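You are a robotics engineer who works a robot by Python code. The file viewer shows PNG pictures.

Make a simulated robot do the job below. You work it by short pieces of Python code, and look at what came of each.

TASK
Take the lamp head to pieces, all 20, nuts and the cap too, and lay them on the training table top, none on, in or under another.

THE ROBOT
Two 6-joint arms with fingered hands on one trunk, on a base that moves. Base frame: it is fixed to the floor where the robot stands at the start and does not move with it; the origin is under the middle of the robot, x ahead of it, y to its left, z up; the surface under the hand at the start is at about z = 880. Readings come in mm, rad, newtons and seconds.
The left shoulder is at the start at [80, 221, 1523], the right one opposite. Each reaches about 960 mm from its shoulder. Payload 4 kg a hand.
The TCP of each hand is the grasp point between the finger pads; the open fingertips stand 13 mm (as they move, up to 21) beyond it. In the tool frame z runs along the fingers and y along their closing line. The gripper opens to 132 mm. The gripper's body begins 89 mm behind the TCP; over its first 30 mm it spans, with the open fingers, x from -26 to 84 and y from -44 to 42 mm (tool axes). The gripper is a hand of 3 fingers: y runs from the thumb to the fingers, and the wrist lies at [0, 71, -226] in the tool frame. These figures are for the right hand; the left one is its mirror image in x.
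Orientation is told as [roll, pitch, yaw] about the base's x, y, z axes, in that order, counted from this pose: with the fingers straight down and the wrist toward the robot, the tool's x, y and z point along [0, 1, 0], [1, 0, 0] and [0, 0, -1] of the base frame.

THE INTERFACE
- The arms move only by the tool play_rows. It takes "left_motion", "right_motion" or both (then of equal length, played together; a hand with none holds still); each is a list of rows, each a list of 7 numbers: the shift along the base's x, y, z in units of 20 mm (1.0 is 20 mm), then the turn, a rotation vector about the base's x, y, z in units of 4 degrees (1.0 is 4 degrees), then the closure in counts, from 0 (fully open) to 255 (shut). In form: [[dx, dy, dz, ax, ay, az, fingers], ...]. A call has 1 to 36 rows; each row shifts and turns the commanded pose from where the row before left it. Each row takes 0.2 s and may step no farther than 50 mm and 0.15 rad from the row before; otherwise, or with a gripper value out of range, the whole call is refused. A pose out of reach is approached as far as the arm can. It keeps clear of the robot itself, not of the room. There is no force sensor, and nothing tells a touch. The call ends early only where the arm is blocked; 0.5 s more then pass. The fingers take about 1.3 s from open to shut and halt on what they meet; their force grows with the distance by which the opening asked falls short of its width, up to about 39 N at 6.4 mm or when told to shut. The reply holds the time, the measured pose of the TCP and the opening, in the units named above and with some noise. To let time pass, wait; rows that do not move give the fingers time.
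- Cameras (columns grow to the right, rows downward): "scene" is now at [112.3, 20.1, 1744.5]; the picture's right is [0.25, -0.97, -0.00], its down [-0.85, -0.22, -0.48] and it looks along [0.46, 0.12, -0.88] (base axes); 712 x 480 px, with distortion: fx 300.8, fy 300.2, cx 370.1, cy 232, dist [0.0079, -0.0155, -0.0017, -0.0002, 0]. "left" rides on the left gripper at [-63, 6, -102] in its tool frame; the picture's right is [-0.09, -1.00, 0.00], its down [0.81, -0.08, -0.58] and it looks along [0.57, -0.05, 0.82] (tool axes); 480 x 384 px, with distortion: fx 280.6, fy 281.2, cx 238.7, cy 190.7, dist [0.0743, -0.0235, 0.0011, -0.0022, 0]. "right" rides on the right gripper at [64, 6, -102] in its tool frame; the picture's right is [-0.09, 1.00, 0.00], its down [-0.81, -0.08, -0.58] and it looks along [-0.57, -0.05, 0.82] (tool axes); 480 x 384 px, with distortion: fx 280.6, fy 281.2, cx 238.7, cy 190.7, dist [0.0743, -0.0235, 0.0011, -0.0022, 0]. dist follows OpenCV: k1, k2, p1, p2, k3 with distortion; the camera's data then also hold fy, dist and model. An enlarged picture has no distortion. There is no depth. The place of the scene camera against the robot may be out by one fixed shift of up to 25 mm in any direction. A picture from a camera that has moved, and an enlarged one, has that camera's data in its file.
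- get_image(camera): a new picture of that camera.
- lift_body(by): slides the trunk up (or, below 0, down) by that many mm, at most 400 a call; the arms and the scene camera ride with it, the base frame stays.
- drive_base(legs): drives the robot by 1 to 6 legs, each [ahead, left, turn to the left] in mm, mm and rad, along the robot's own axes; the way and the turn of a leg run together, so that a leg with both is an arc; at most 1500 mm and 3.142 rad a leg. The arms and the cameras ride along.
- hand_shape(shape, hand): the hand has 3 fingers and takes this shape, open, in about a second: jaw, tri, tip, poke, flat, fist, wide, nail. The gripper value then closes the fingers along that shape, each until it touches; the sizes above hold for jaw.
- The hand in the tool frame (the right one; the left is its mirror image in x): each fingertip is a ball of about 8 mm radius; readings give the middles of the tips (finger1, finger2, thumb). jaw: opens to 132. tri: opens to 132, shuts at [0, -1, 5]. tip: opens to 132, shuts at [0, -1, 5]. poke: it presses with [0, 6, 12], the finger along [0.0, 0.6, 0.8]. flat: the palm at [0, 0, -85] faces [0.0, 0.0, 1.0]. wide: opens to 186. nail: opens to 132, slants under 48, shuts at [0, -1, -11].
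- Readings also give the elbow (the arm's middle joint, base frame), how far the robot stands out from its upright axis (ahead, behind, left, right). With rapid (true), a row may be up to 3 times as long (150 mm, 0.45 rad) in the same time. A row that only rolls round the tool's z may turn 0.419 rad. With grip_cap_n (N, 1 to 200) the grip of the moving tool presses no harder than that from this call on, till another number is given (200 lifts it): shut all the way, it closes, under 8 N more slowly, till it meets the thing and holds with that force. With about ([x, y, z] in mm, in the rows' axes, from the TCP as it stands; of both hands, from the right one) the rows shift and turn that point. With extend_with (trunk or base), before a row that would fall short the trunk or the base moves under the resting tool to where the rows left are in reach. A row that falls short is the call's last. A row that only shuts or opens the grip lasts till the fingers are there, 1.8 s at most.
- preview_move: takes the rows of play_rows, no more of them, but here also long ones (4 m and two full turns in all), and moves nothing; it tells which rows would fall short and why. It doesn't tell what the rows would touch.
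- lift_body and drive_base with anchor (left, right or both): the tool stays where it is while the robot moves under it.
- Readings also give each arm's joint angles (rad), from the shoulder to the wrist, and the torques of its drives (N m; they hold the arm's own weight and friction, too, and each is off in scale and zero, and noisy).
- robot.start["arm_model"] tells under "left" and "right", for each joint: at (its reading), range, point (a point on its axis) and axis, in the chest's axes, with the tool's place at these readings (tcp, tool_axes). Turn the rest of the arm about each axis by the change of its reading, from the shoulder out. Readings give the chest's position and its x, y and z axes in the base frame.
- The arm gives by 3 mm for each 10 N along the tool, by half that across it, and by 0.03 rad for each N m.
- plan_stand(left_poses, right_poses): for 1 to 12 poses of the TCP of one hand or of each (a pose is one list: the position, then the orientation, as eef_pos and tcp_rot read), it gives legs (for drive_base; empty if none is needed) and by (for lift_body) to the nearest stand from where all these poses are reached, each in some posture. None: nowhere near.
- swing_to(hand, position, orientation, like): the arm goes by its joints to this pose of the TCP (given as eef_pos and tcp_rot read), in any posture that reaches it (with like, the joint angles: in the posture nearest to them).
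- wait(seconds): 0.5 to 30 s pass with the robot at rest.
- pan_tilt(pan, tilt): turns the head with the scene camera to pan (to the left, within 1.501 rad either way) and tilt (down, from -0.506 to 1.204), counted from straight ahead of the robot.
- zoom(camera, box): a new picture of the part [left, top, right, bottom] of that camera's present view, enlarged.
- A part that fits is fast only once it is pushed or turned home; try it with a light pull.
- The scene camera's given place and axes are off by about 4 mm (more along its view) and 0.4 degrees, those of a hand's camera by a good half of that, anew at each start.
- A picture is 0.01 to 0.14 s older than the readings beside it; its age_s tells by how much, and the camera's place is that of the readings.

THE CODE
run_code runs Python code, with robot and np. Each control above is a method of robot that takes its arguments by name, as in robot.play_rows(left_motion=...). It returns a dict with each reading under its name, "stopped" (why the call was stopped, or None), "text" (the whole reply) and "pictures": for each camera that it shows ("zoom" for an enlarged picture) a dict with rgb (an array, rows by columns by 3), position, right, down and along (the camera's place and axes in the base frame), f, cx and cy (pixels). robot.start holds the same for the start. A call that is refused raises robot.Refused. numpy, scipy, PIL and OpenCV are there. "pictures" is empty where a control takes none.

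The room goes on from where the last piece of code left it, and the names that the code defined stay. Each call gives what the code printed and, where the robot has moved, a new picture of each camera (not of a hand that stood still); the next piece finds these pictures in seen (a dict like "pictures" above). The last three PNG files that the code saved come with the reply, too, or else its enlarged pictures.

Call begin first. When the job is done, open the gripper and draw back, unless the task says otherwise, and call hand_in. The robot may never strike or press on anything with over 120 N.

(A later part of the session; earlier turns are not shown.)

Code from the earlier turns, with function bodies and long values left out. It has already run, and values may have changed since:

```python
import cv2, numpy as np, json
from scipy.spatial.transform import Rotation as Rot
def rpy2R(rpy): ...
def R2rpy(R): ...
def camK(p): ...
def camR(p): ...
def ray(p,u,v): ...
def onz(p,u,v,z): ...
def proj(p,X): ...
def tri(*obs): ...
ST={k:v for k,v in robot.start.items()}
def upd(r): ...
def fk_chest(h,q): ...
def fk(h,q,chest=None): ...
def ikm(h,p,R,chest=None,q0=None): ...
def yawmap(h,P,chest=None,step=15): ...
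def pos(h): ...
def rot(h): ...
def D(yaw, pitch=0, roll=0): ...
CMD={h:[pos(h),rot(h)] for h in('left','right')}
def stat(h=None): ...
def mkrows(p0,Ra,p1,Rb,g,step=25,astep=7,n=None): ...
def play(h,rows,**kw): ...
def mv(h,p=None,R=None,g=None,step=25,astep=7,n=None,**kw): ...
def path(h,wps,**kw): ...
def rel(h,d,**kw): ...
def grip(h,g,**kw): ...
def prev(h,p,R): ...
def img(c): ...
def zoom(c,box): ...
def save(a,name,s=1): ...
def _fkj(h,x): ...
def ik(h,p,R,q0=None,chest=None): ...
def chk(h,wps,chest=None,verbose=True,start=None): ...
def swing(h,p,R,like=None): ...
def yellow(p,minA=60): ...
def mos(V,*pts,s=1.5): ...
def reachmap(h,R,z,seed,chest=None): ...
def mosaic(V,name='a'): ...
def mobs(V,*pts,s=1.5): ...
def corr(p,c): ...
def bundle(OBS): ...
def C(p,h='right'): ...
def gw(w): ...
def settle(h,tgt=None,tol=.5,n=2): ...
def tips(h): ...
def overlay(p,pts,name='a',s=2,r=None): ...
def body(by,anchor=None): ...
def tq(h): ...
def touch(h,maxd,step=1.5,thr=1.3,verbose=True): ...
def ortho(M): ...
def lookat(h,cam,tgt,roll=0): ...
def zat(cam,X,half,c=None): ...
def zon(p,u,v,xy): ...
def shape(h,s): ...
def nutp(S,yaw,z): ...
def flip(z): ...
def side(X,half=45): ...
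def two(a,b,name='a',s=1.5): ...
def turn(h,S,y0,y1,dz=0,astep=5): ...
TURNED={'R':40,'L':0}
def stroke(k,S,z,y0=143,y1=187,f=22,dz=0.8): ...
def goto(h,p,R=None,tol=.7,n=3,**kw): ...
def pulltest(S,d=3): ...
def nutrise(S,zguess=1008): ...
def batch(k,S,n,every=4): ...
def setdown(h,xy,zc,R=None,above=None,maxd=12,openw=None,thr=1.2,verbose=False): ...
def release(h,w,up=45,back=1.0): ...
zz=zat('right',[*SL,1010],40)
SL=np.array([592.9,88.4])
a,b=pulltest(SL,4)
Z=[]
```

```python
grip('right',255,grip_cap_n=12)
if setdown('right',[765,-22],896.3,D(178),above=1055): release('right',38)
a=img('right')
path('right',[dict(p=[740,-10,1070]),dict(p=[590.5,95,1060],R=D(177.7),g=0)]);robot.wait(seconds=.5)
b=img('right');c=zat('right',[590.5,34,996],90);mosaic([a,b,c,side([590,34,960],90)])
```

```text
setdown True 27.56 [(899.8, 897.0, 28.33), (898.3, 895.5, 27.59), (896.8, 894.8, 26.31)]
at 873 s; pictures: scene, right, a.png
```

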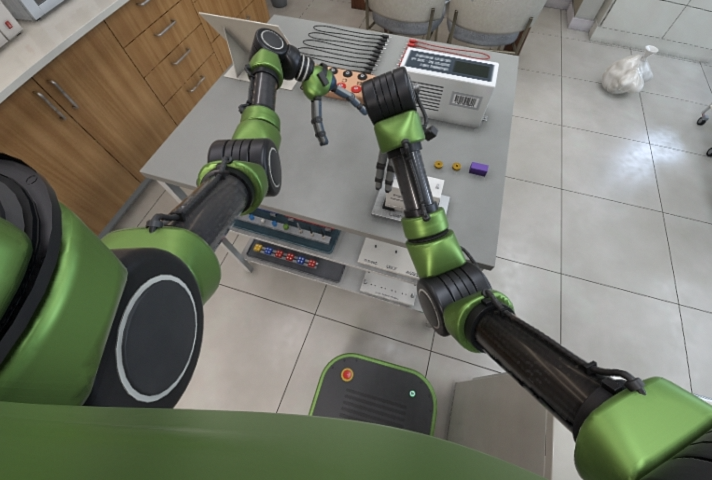

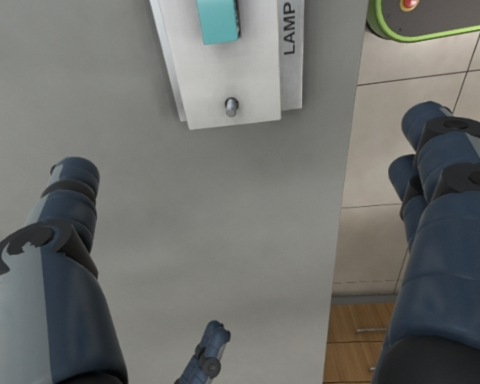

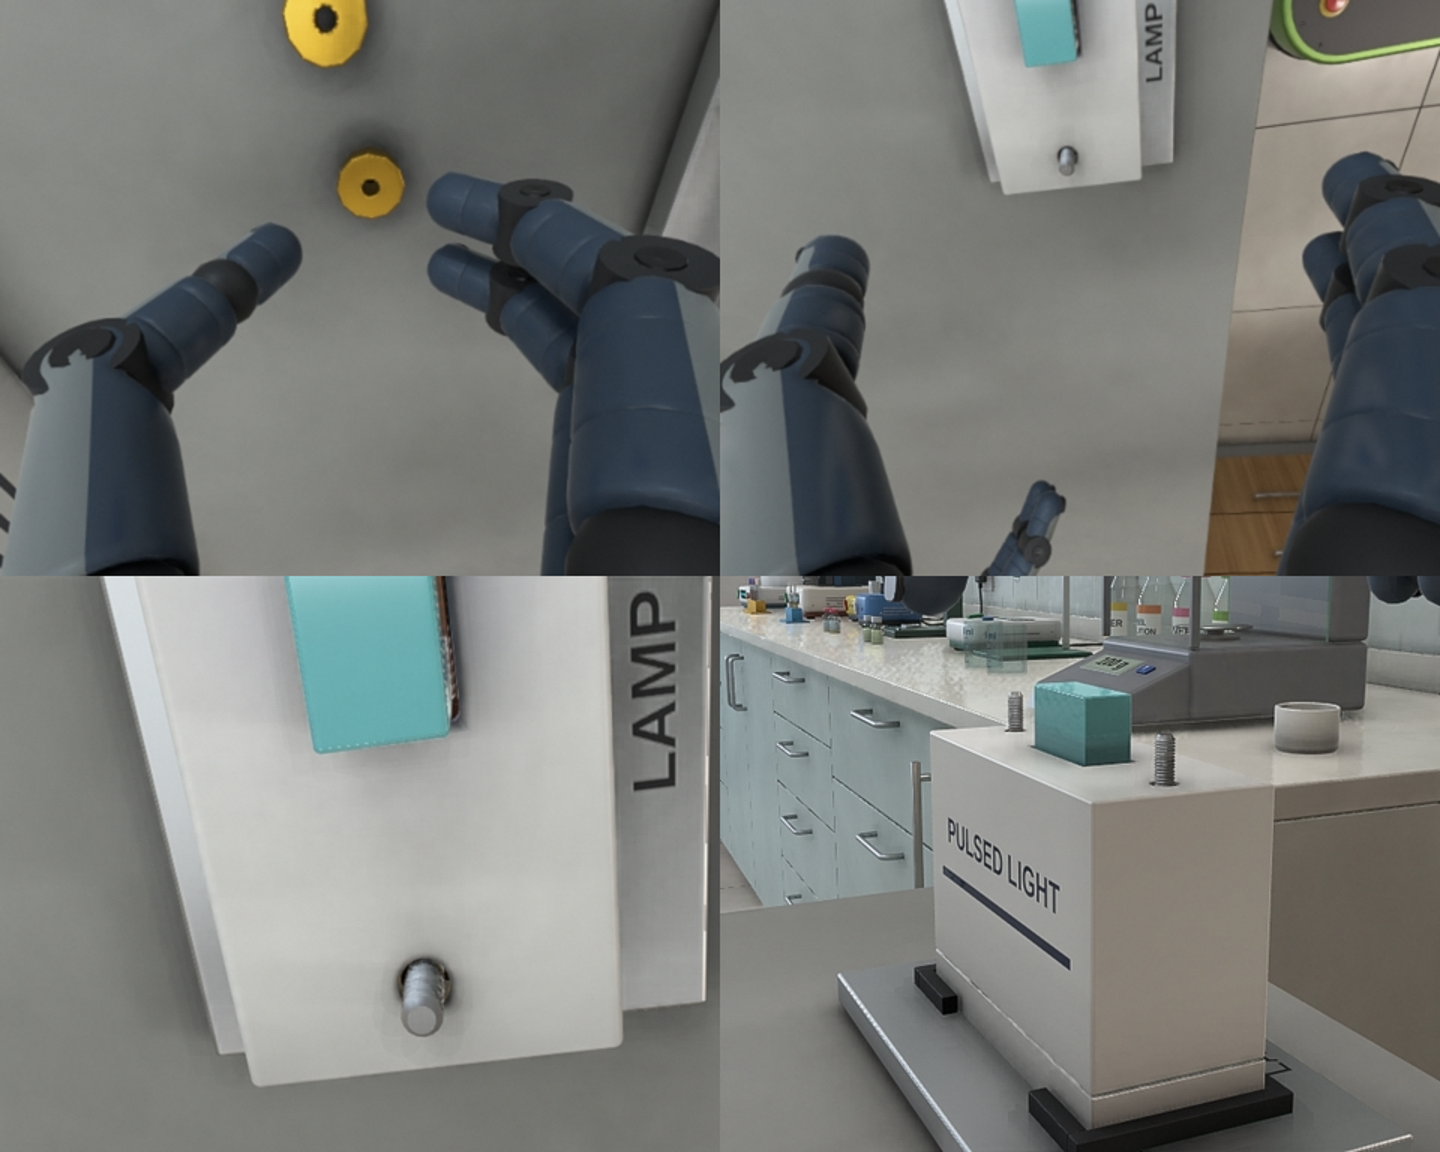

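```python
CX=np.array([590.6,33.6]);YAW=177.6
mv('right',[*CX,1050],D(YAW),g=gw(75));grip('right',gw(75))
print(goto('right',[*CX,982],step=10));a=side([590,34,960],90)
grip('right',255,grip_cap_n=20);upd(robot.wait(seconds=.5));stat('right');print(ST['right_fingertips'],tq('right'))
def liftc(h,xy,dz,seg=10,step=2.5,tmax=4,snap=None):
    t0=tq(h)[1];z0=CMD[h][0][2];out=[]
    n=int(np.ceil(dz/seg))
    for i in range(1,n+1):
        e=np.array(xy)-pos(h)[:2]
        mv(h,[*(CMD[h][0][:2]+np.clip(.5*e,-1,1)),z0+dz*i/n],step=step);upd(robot.wait(seconds=.5))
        print(pos(h),'tq',tq(h)[1],'w',ST[h+'_width'])
        if snap: out.append(snap())
        if tq(h)[1]>t0+tmax: print('HIGH LOAD');break
    return out
XY=pos('right')[:2].copy()
Z=liftc('right',XY,20,seg=7,snap=lambda:side([590,34,960],90))
mosaic([a]+Z)
```

```text
[ 0.9  0.9 -0.6]
right [590.1  32.5 982.1] [  0.1   0.1 176.7] w 52.6 q [-0.53  0.43  0.    1.67 -0.37 -1.49 -2.64] cmd-err [-2.7  2.3 -1.6] t 883.2
[[11.7, 33.2, 4.6], [-12.0, 35.5, 4.7], [0.0, -33.7, 4.4]] [ 0.03 21.57 -2.55  6.72 -0.11  0.76 -0.07]
[590.2  32.6 988.1] tq 21.59 w 52.6
[590.3  32.6 993.9] tq 22.23 w 52.6
[ 591.8   33.9 1001.6] tq 22.14 w 52.6
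at 888 s; pictures: scene, right, a.png
```

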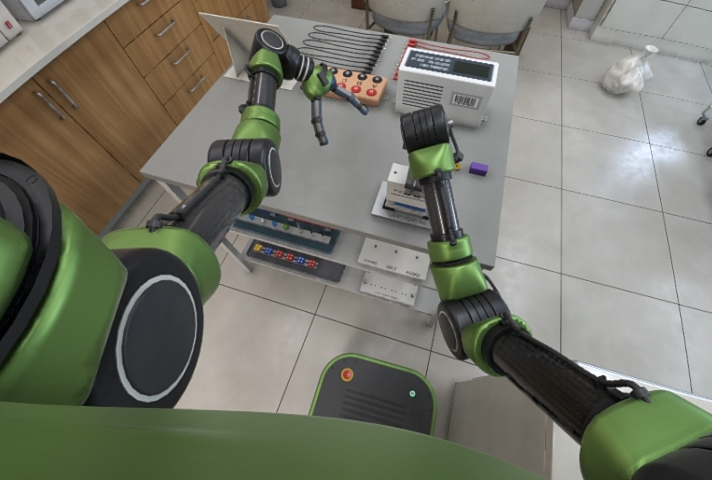

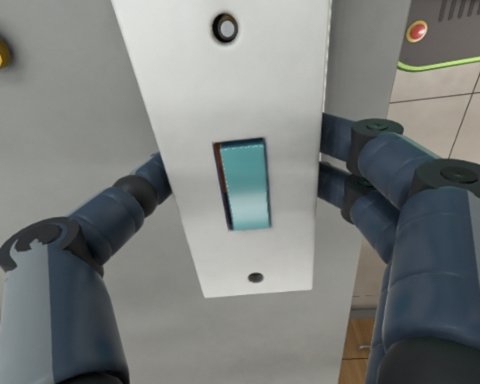

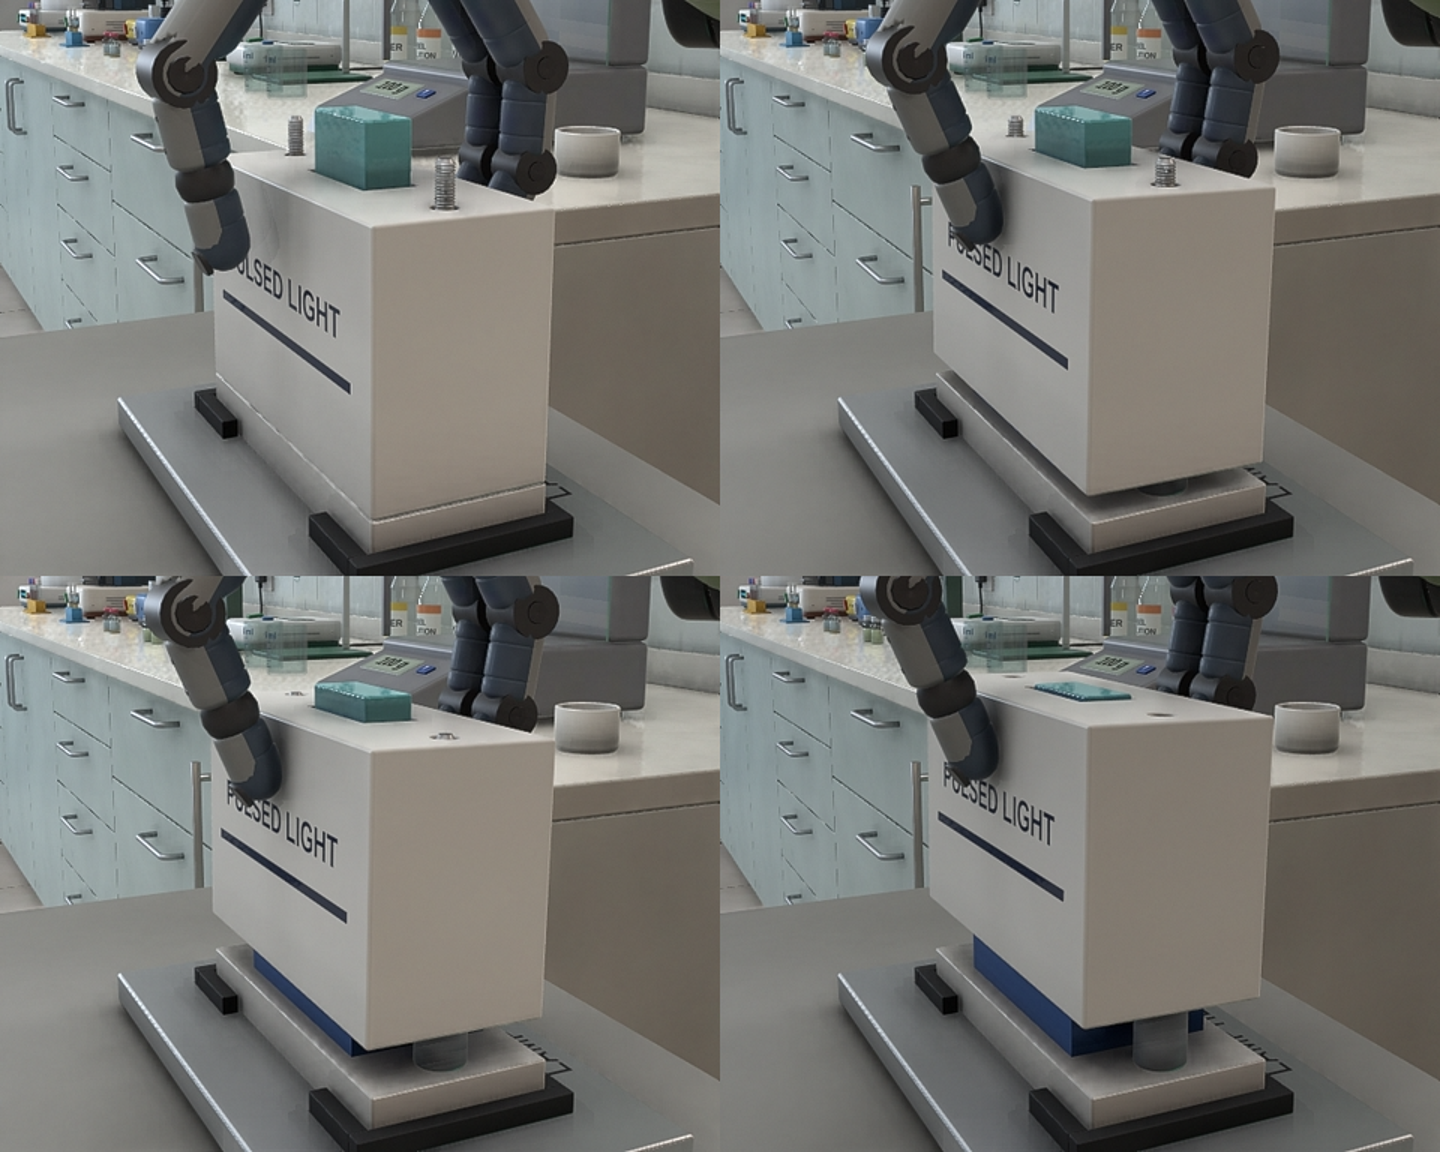

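```python
Z=liftc('right',[590,32.7],108,seg=12,step=3,snap=lambda:side([590,34,975],110))
mosaic([Z[i] for i in (1,3,6,-1)] if len(Z)>7 else Z[-4:])
```

```text
[ 591.1   31.7 1013.7] tq 21.22 w 52.6
[ 588.7   32.1 1024.7] tq 22.39 w 52.6
[ 590.6   33.3 1037.8] tq 22.09 w 52.6
[ 589.8   33.1 1049.7] tq 21.98 w 52.6
[ 589.6   31.  1061.7] tq 22.54 w 52.6
[ 587.7   32.2 1072.7] tq 22.83 w 52.6
[ 589.9   34.2 1084.6] tq 22.83 w 52.6
[ 590.6   34.  1097.3] tq 23.2 w 52.6
[ 591.1   31.9 1108.1] tq 23.95 w 52.4
at 904 s; pictures: scene, right, a.png
```

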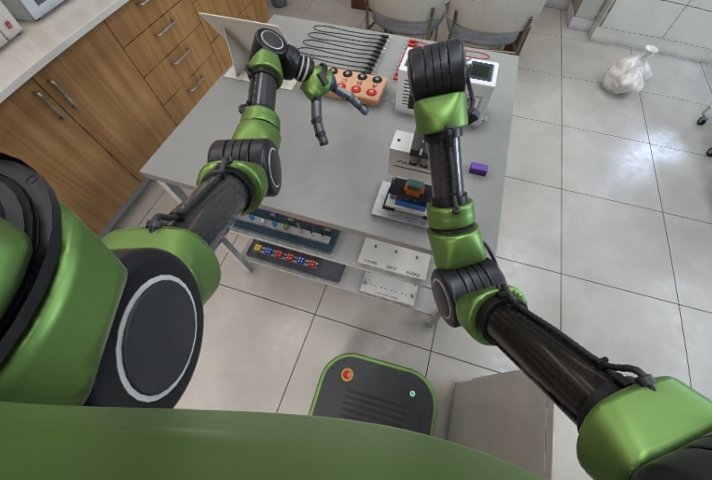

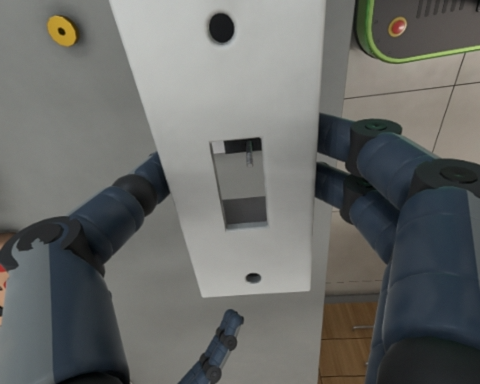

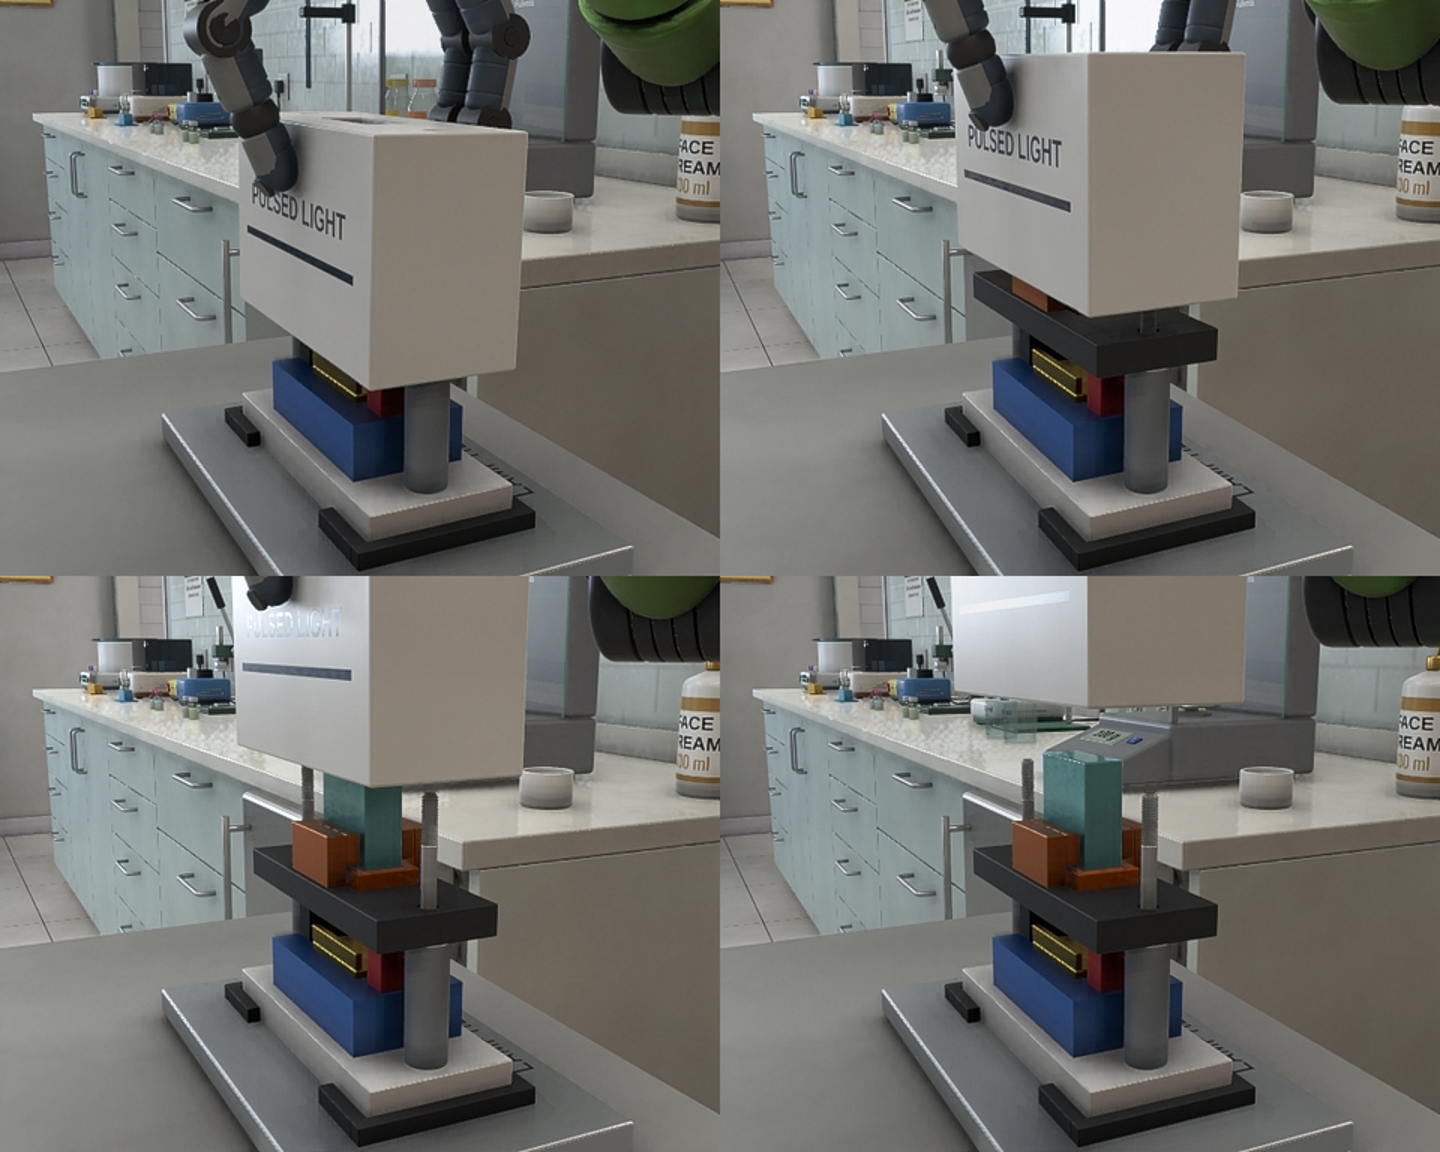

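```python
def drive(legs,**kw):
    b0=np.array(ST['robot x, y, heading'],float)
    r=upd(robot.drive_base(legs=[[float(x) for x in l] for l in legs],**kw))
    if r['stopped']: print('STOPPED',r['stopped'])
    upd(robot.wait(seconds=.5))
    b1=np.array(ST['robot x, y, heading'],float);Rz=Rot.from_euler('z',b1[2]-b0[2]).as_matrix()
    for h in CMD:
        CMD[h][0]=Rz@(CMD[h][0]-[b0[0],b0[1],0])+[b1[0],b1[1],0];CMD[h][1]=Rz@CMD[h][1]
    print('base',b1,ST['stands out']);stat()
    return r
S0=img('scene')
print('base front',[onz(S0,368,353,z) for z in (150,250,350)])
rel('right',[0,0,12])
drive([[0,500,0]])
```

```text
base front [array([274.85,  74.09, 150.  ]), array([263.69,  70.52, 250.  ]), array([252.54,  66.96, 350.  ])]
base [  2.3  498.4   -0.01] [794.0, 290.0, 492.0, 317.0]
left [ 707.1  752.3 1029.4] [ 42.5   3.6 148.5] w 131.6 q [ 0.32  0.91  0.    0.77  1.02 -1.58  2.6 ] cmd-err [-3.9  1.9  1.8] t 908.9
right [ 592.1  529.4 1120.1] [  0.1   0.2 176.3] w 52.4 q [-0.53  0.63  0.    1.8  -0.38 -1.8  -2.76] cmd-err [-3.   6.  -3.6] t 908.9
at 909 s; pictures: scene, right, left
```

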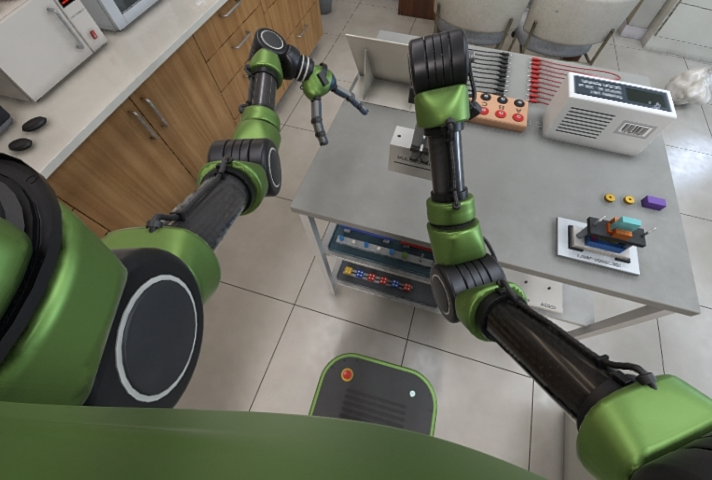

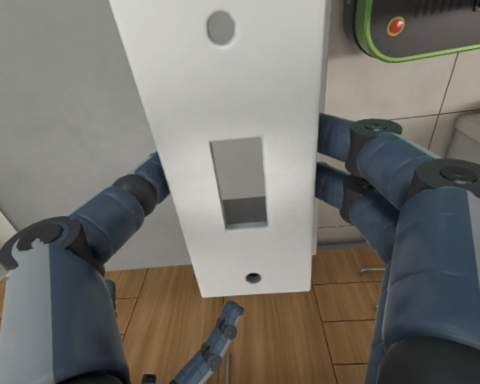

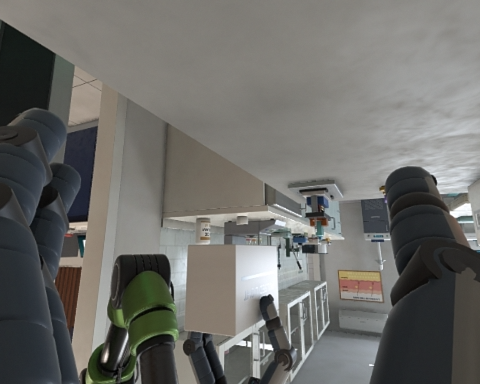

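```python
if setdown('right',[620,560],950.5):
    a=side([620,560,900],100)
    release('right',80,up=60)
    two(a,side([620,560,900],100))
```

```text
setdown True 22.97 [(954.0, 952.0, 23.02), (952.5, 951.3, 22.43), (951.0, 951.1, 19.79)]
at 920 s; pictures: scene, right, a.png
```

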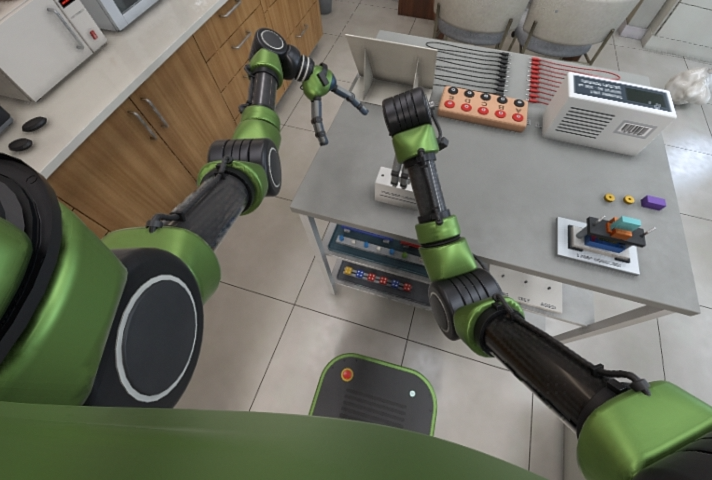

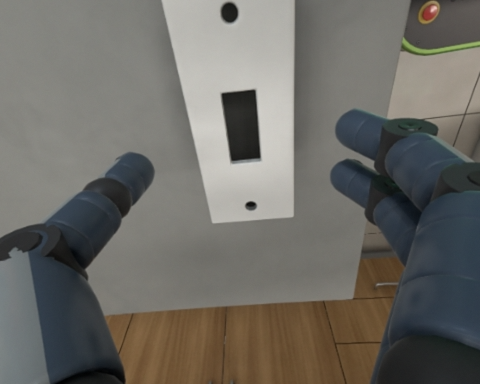

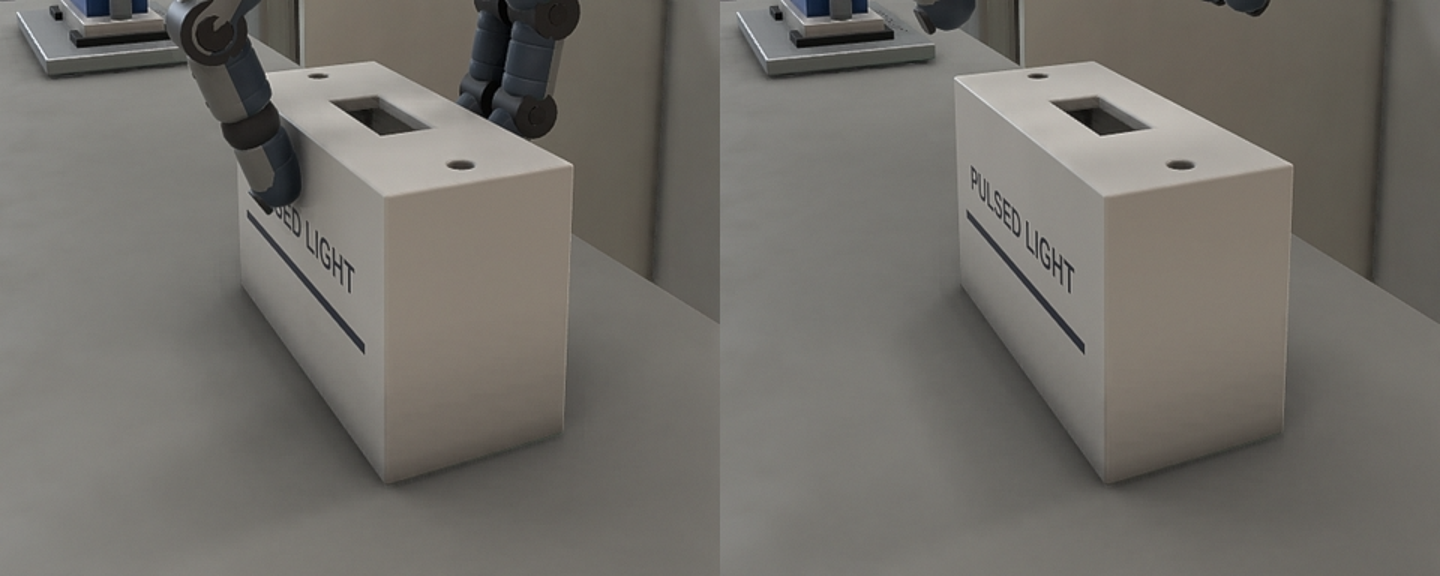

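```python
mv('right',[590,530,1100])
b=ST['robot x, y, heading'];d=Rot.from_euler('z',-b[2]).apply([60-b[0],70-b[1],0])
drive([[d[0],d[1],-b[2]]])
CMD={h:[pos(h),rot(h)] for h in CMD}
V=[]
for P in ([590.5,34,1090],[590.5,-40,1050],[550,0,1060],[640,0,1060]):
    mv('right',P,D(177.6),g=0);robot.wait(seconds=.5);V.append(zat('right',[590,34,975],110))
mosaic(V)
```

```text
base [61.5 80.4 -0. ] [793.0, 290.0, 492.0, 318.0]
left [ 765.6  334.2 1030. ] [ 42.5   3.7 148.7] w 131.6 q [ 0.32  0.91  0.    0.77  1.02 -1.58  2.6 ] cmd-err [-3.3 -1.7  2.4] t 925.5
right [ 645.1  119.2 1098.1] [  0.1   0.2 176.4] w 79.9 q [-0.55  0.59  0.    1.79 -0.38 -1.76 -2.73] cmd-err [-3.9  4.3 -1.9] t 925.5
at 933 s; pictures: scene, right, left, a.png
```

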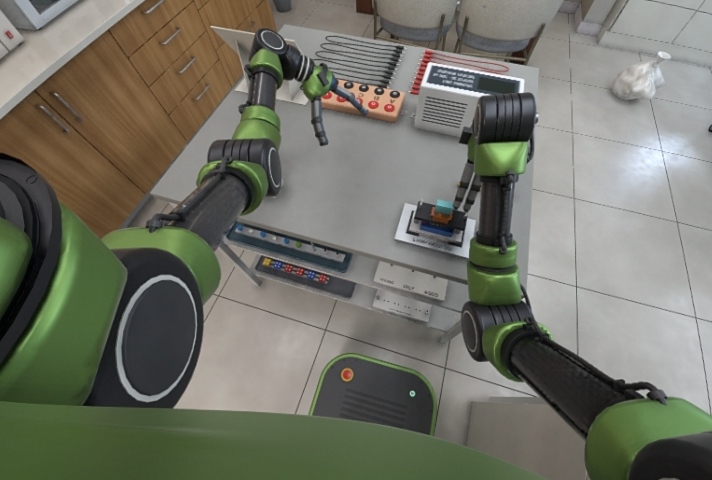

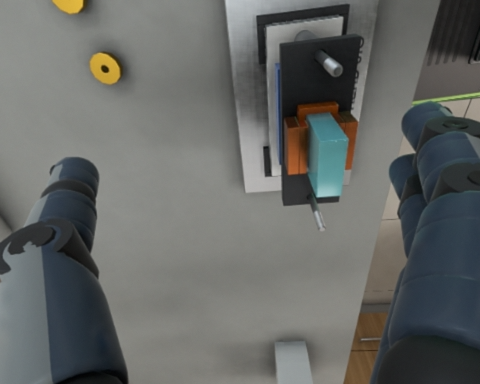

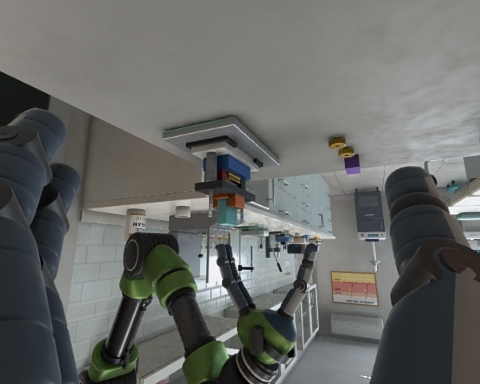

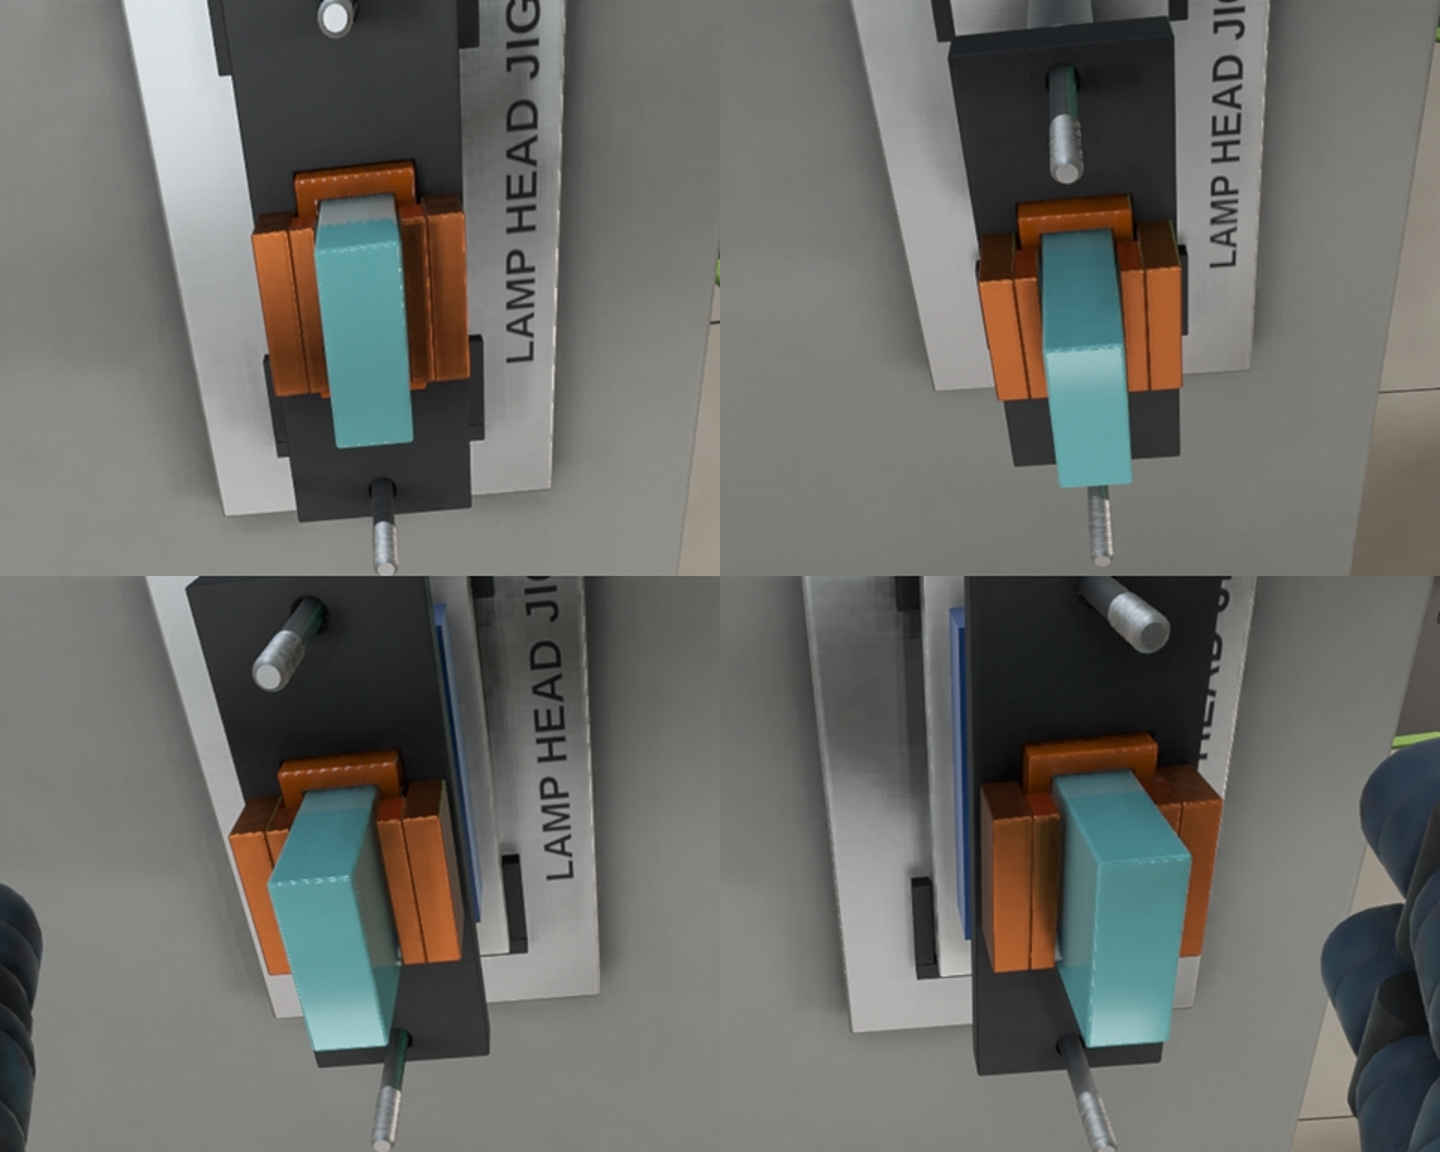

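```python
VC=[C(v) for v in V]
print('studR',mos(VC,(335,18),(1067,171),(267,678),(1154,636)))
print('studL',mos(VC,(386,569),(1103,560),(382,1146)))
print('gFR',mos(VC,(315,250),(1046,349),(271,884),(1100,860)))
print('gNR',mos(VC,(400,243),(1124,345),(351,876),(1191,856)))
print('gFL',mos(VC,(337,448),(1060,487),(313,1050),(1089,1045)))
print('gNL',mos(VC,(412,442),(1131,483),(388,1046),(1168,1041)))
print('cuFR',mos(VC,(252,234),(979,281),(231,833),(993,819)))
print('cuNR',mos(VC,(464,211),(1181,267),(441,815),(1222,801)))
print('cuFL',mos(VC,(276,396),(1000,400),(269,974),(994,971)))
print('cuNL',mos(VC,(469,378),(1182,387),(460,960),(1200,955)))
print('plFL',mos(VC,(299,521),(1014,466),(318,1066),(979,1075)))
print('plNL',mos(VC,(471,507),(1180,456),(489,1054),(1162,1062)))
print('plFR',mos(VC,(948,58),(187,596)))
mv('right',[560,-20,1090])
p,R=lookat('left',np.array([790,330,1080.]),[590,34,960])
if chk('left',[dict(p=p,R=R)]): mv('left',p,R)
robot.wait(seconds=.5)
save(side([590,34,985],40),'a',2);save(side([590,34,935],45),'b',2)
zs=zoom('scene',[390,185,490,255]);save(zs,'c',1.4)
```

```text
studR (array([ 588.05,  -20.45, 1010.21]), [0.6, 0.2, 0.5, 1.1])
studL (array([ 591.76,   89.97, 1011.39]), [0.2, 0.2, 0.2])
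gFR (array([ 596.5 ,   14.71, 1016.46]), [0.5, 0.9, 0.5, 1.8])
gNR (array([ 581.1 ,   15.37, 1016.85]), [0.7, 0.8, 0.0, 1.4])
gFL (array([ 598.12,   53.86, 1017.75]), [0.9, 0.8, 0.2, 1.7])
gNL (array([ 582.53,   55.04, 1017.32]), [0.6, 0.8, 0.3, 1.6])
cuFR (array([611.51,  16.32, 989.01]), [0.5, 0.8, 0.3, 1.3])
cuNR (array([566.71,  17.98, 989.5 ]), [0.2, 0.8, 0.3, 1.1])
cuFL (array([612.71,  51.78, 990.35]), [0.7, 0.8, 0.1, 1.6])
cuNL (array([568.09,  53.62, 990.09]), [0.7, 0.7, 0.3, 1.6])
plFL (array([615.84,  96.22, 971.11]), [0.6, 0.9, 0.2, 1.4])
plNL (array([568.2 ,  97.93, 971.31]), [0.6, 0.9, 0.1, 1.5])
plFR (array([612.54, -26.7 , 966.77]), [0.3, 0.3])
chk [ 728.02  237.5  1035.15] [ 0.15  0.73  0.    1.17  0.93 -1.63  2.74] 0.0
at 936 s; pictures: scene, right, left, a.png, b.png, c.png
```

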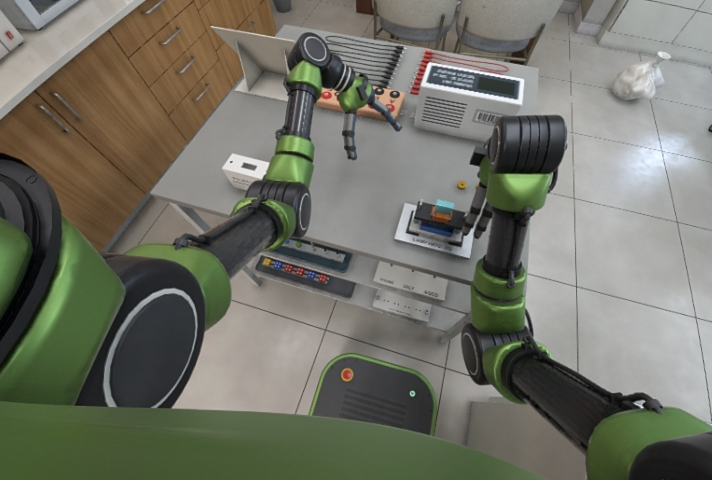

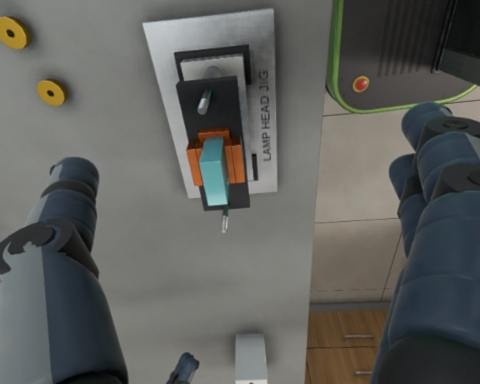

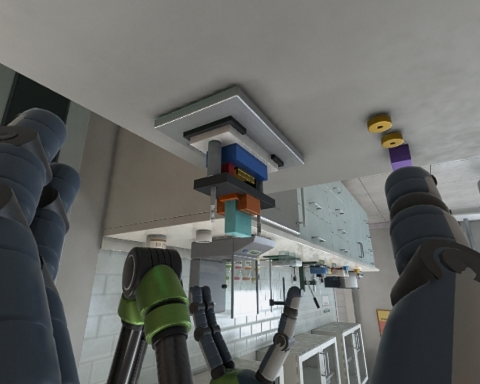

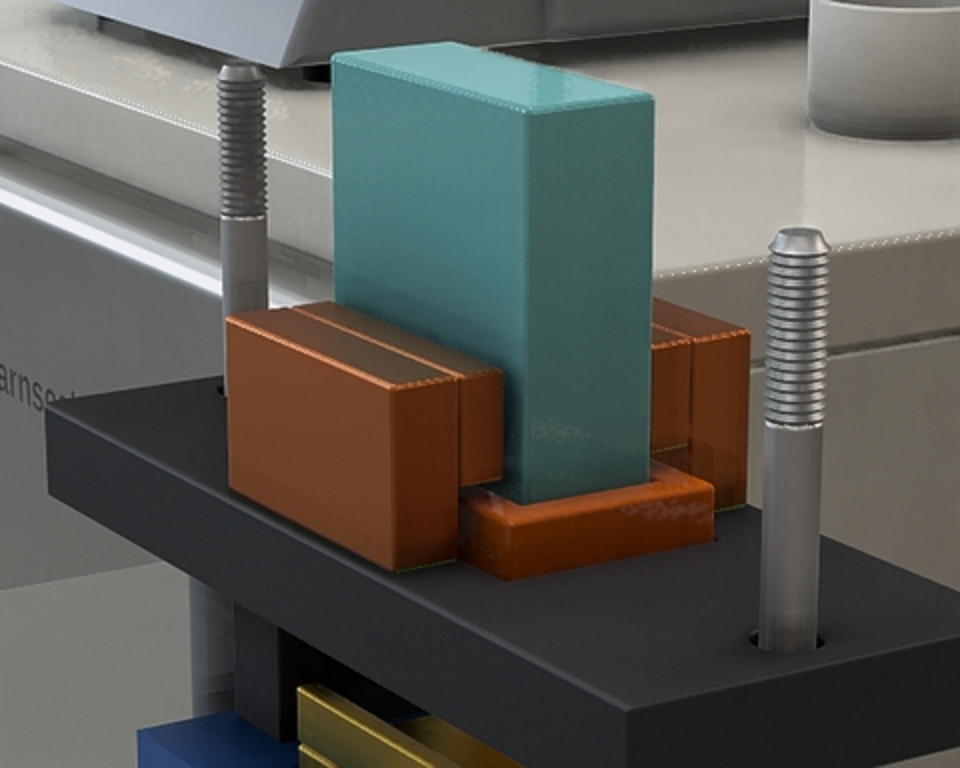

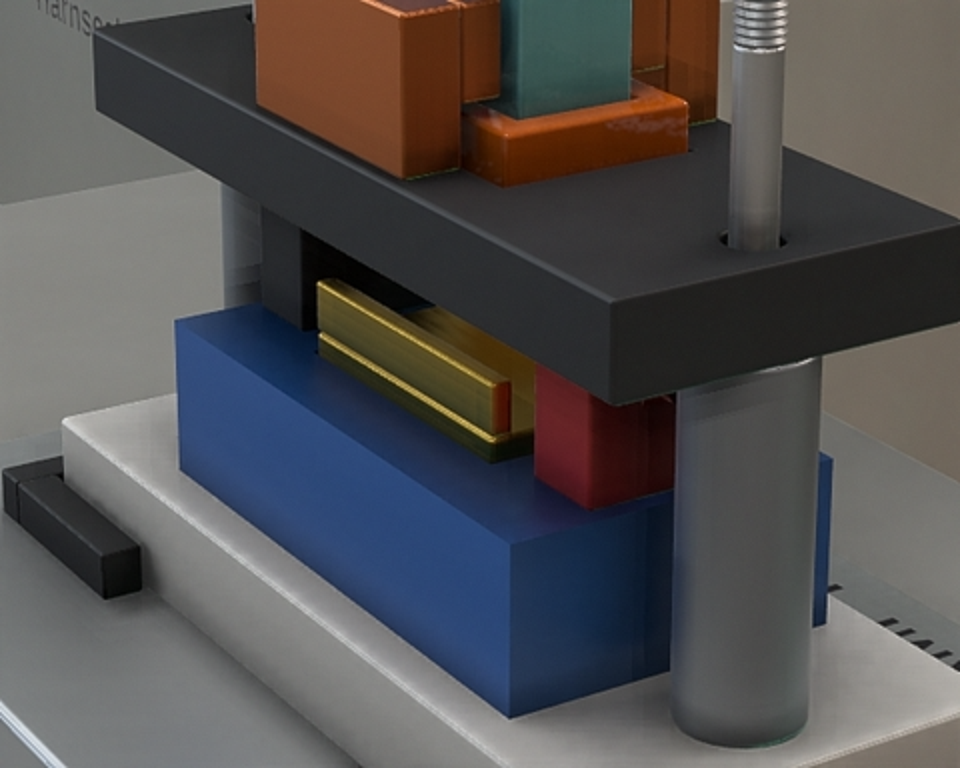

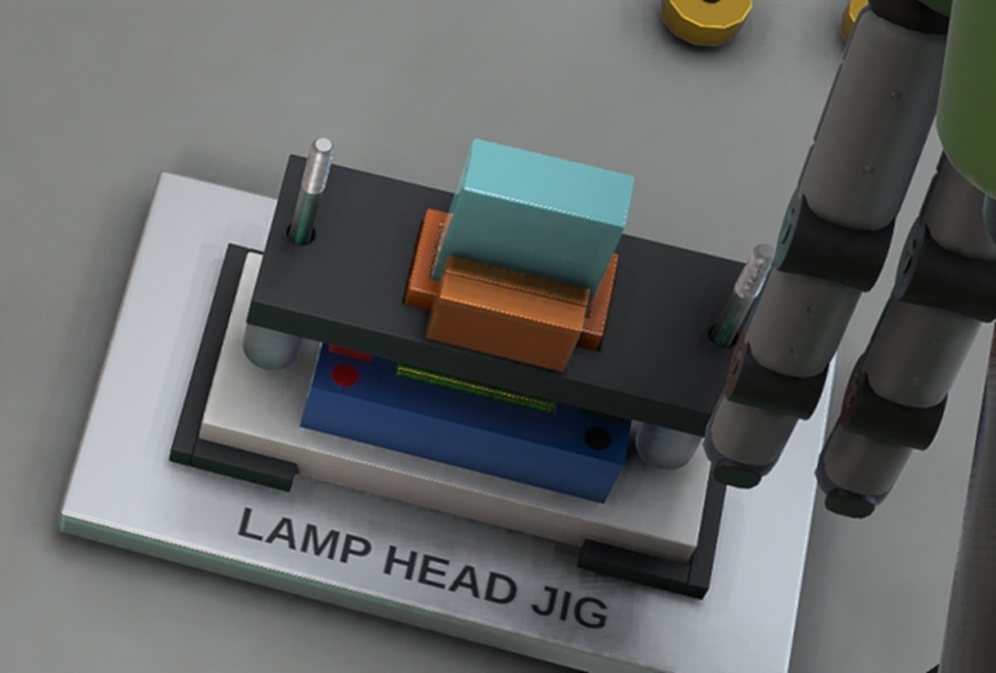

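```python
S0=img('scene')
print('unit front',onz(S0,414,126,880),onz(S0,464,137,880),'box',onz(S0,395,122,880),'nut',onz(S0,462,185,888))
G=np.array([589.7,34.6]);YAW=177.7
mv('right',[*G,1060],D(YAW),g=gw(36));grip('right',gw(36))
print(goto('right',[*G,1011],step=8));a=side([590,34,990],45)
grip('right',255,grip_cap_n=12);upd(robot.wait(seconds=.5));stat('right');print(ST['right_fingertips'],tq('right'))
XY=pos('right')[:2].copy()
Z=liftc('right',XY,15,seg=5,step=1.7,snap=lambda:side([590,34,990],45))
mosaic([a]+Z)
```

```text
unit front [1003.29  160.59  880.  ] [993.68 -11.97 880.  ] box [1006.14  228.23  880.  ] nut [782.88 -26.18 888.  ]
[0.8 0.3 1.3]
right [ 588.8   34.3 1009.6] [  0.   0. 178.] w 11.9 q [-0.44  0.26  0.    2.04 -0.3  -1.64 -2.79] cmd-err [ 0.4  0.1 -2. ] t 945.7
[[12.0, 14.9, 5.2], [-12.3, 13.8, 4.6], [0.4, -11.5, 4.2]] [-0.31 17.27 -2.6   5.96  0.09  0.67 -0.07]
[ 589.3   32.9 1015.8] tq 17.33 w 11.8
[ 589.1   34.6 1021.5] tq 17.15 w 11.7
[ 589.    34.7 1027.3] tq 17.24 w 11.7
at 950 s; pictures: scene, right, a.png
```

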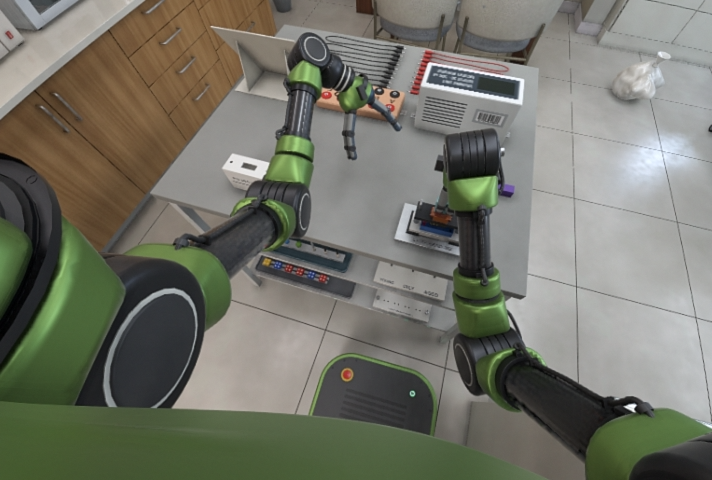

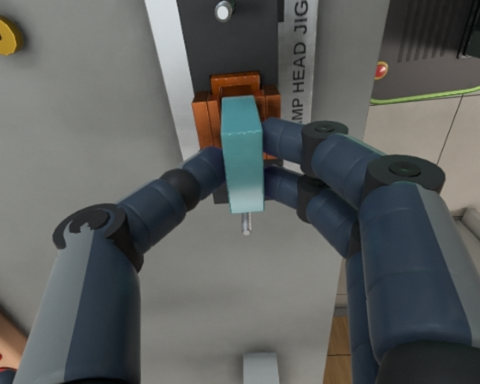

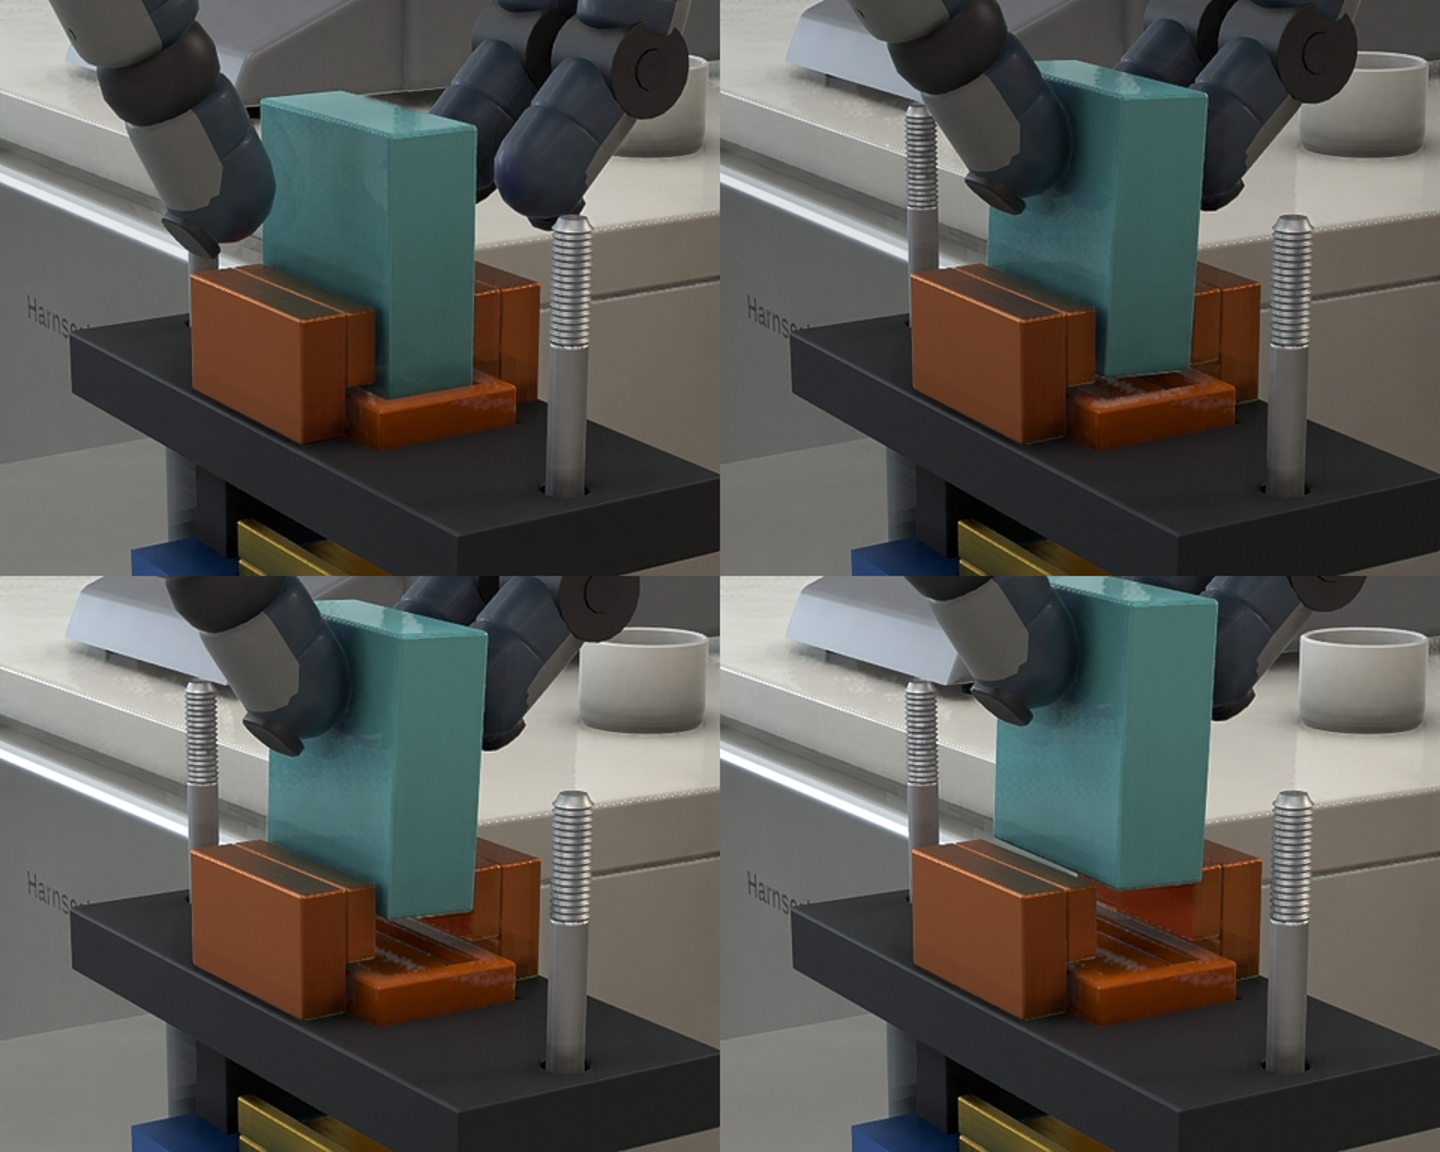

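```python
rel('right',[0,0,35],step=8)
OBSFAR=lookat('left',np.array([800,470,1110.]),[620,34,940])
OBSNEAR=lookat('left',np.array([790,330,1080.]),[590,34,960])
def obs(o):
    if chk('left',[dict(p=o[0],R=o[1])],verbose=False): mv('left',o[0],o[1]);robot.wait(seconds=.5)
print(chk('right',[dict(p=[830,20,1060]),dict(p=[830,20,910])]))
if setdown('right',[830,20],915.5,above=1065):
    a=side([830,20,900],50) 
    release('right',40,up=50,back=.5)
    two(a,img('right'))
```

```text
chk [ 830.   20. 1060.] [-0.26  0.88  0.    1.1  -0.19 -1.31 -2.86] 0.0
chk [830.  20. 910.] [-0.26  0.82  0.    0.78 -0.23 -0.93 -2.77] 0.0
True
setdown True 27.98 [(919.0, 919.0, 28.18), (917.5, 918.7, 26.46)]
at 963 s; pictures: scene, right, a.png
```

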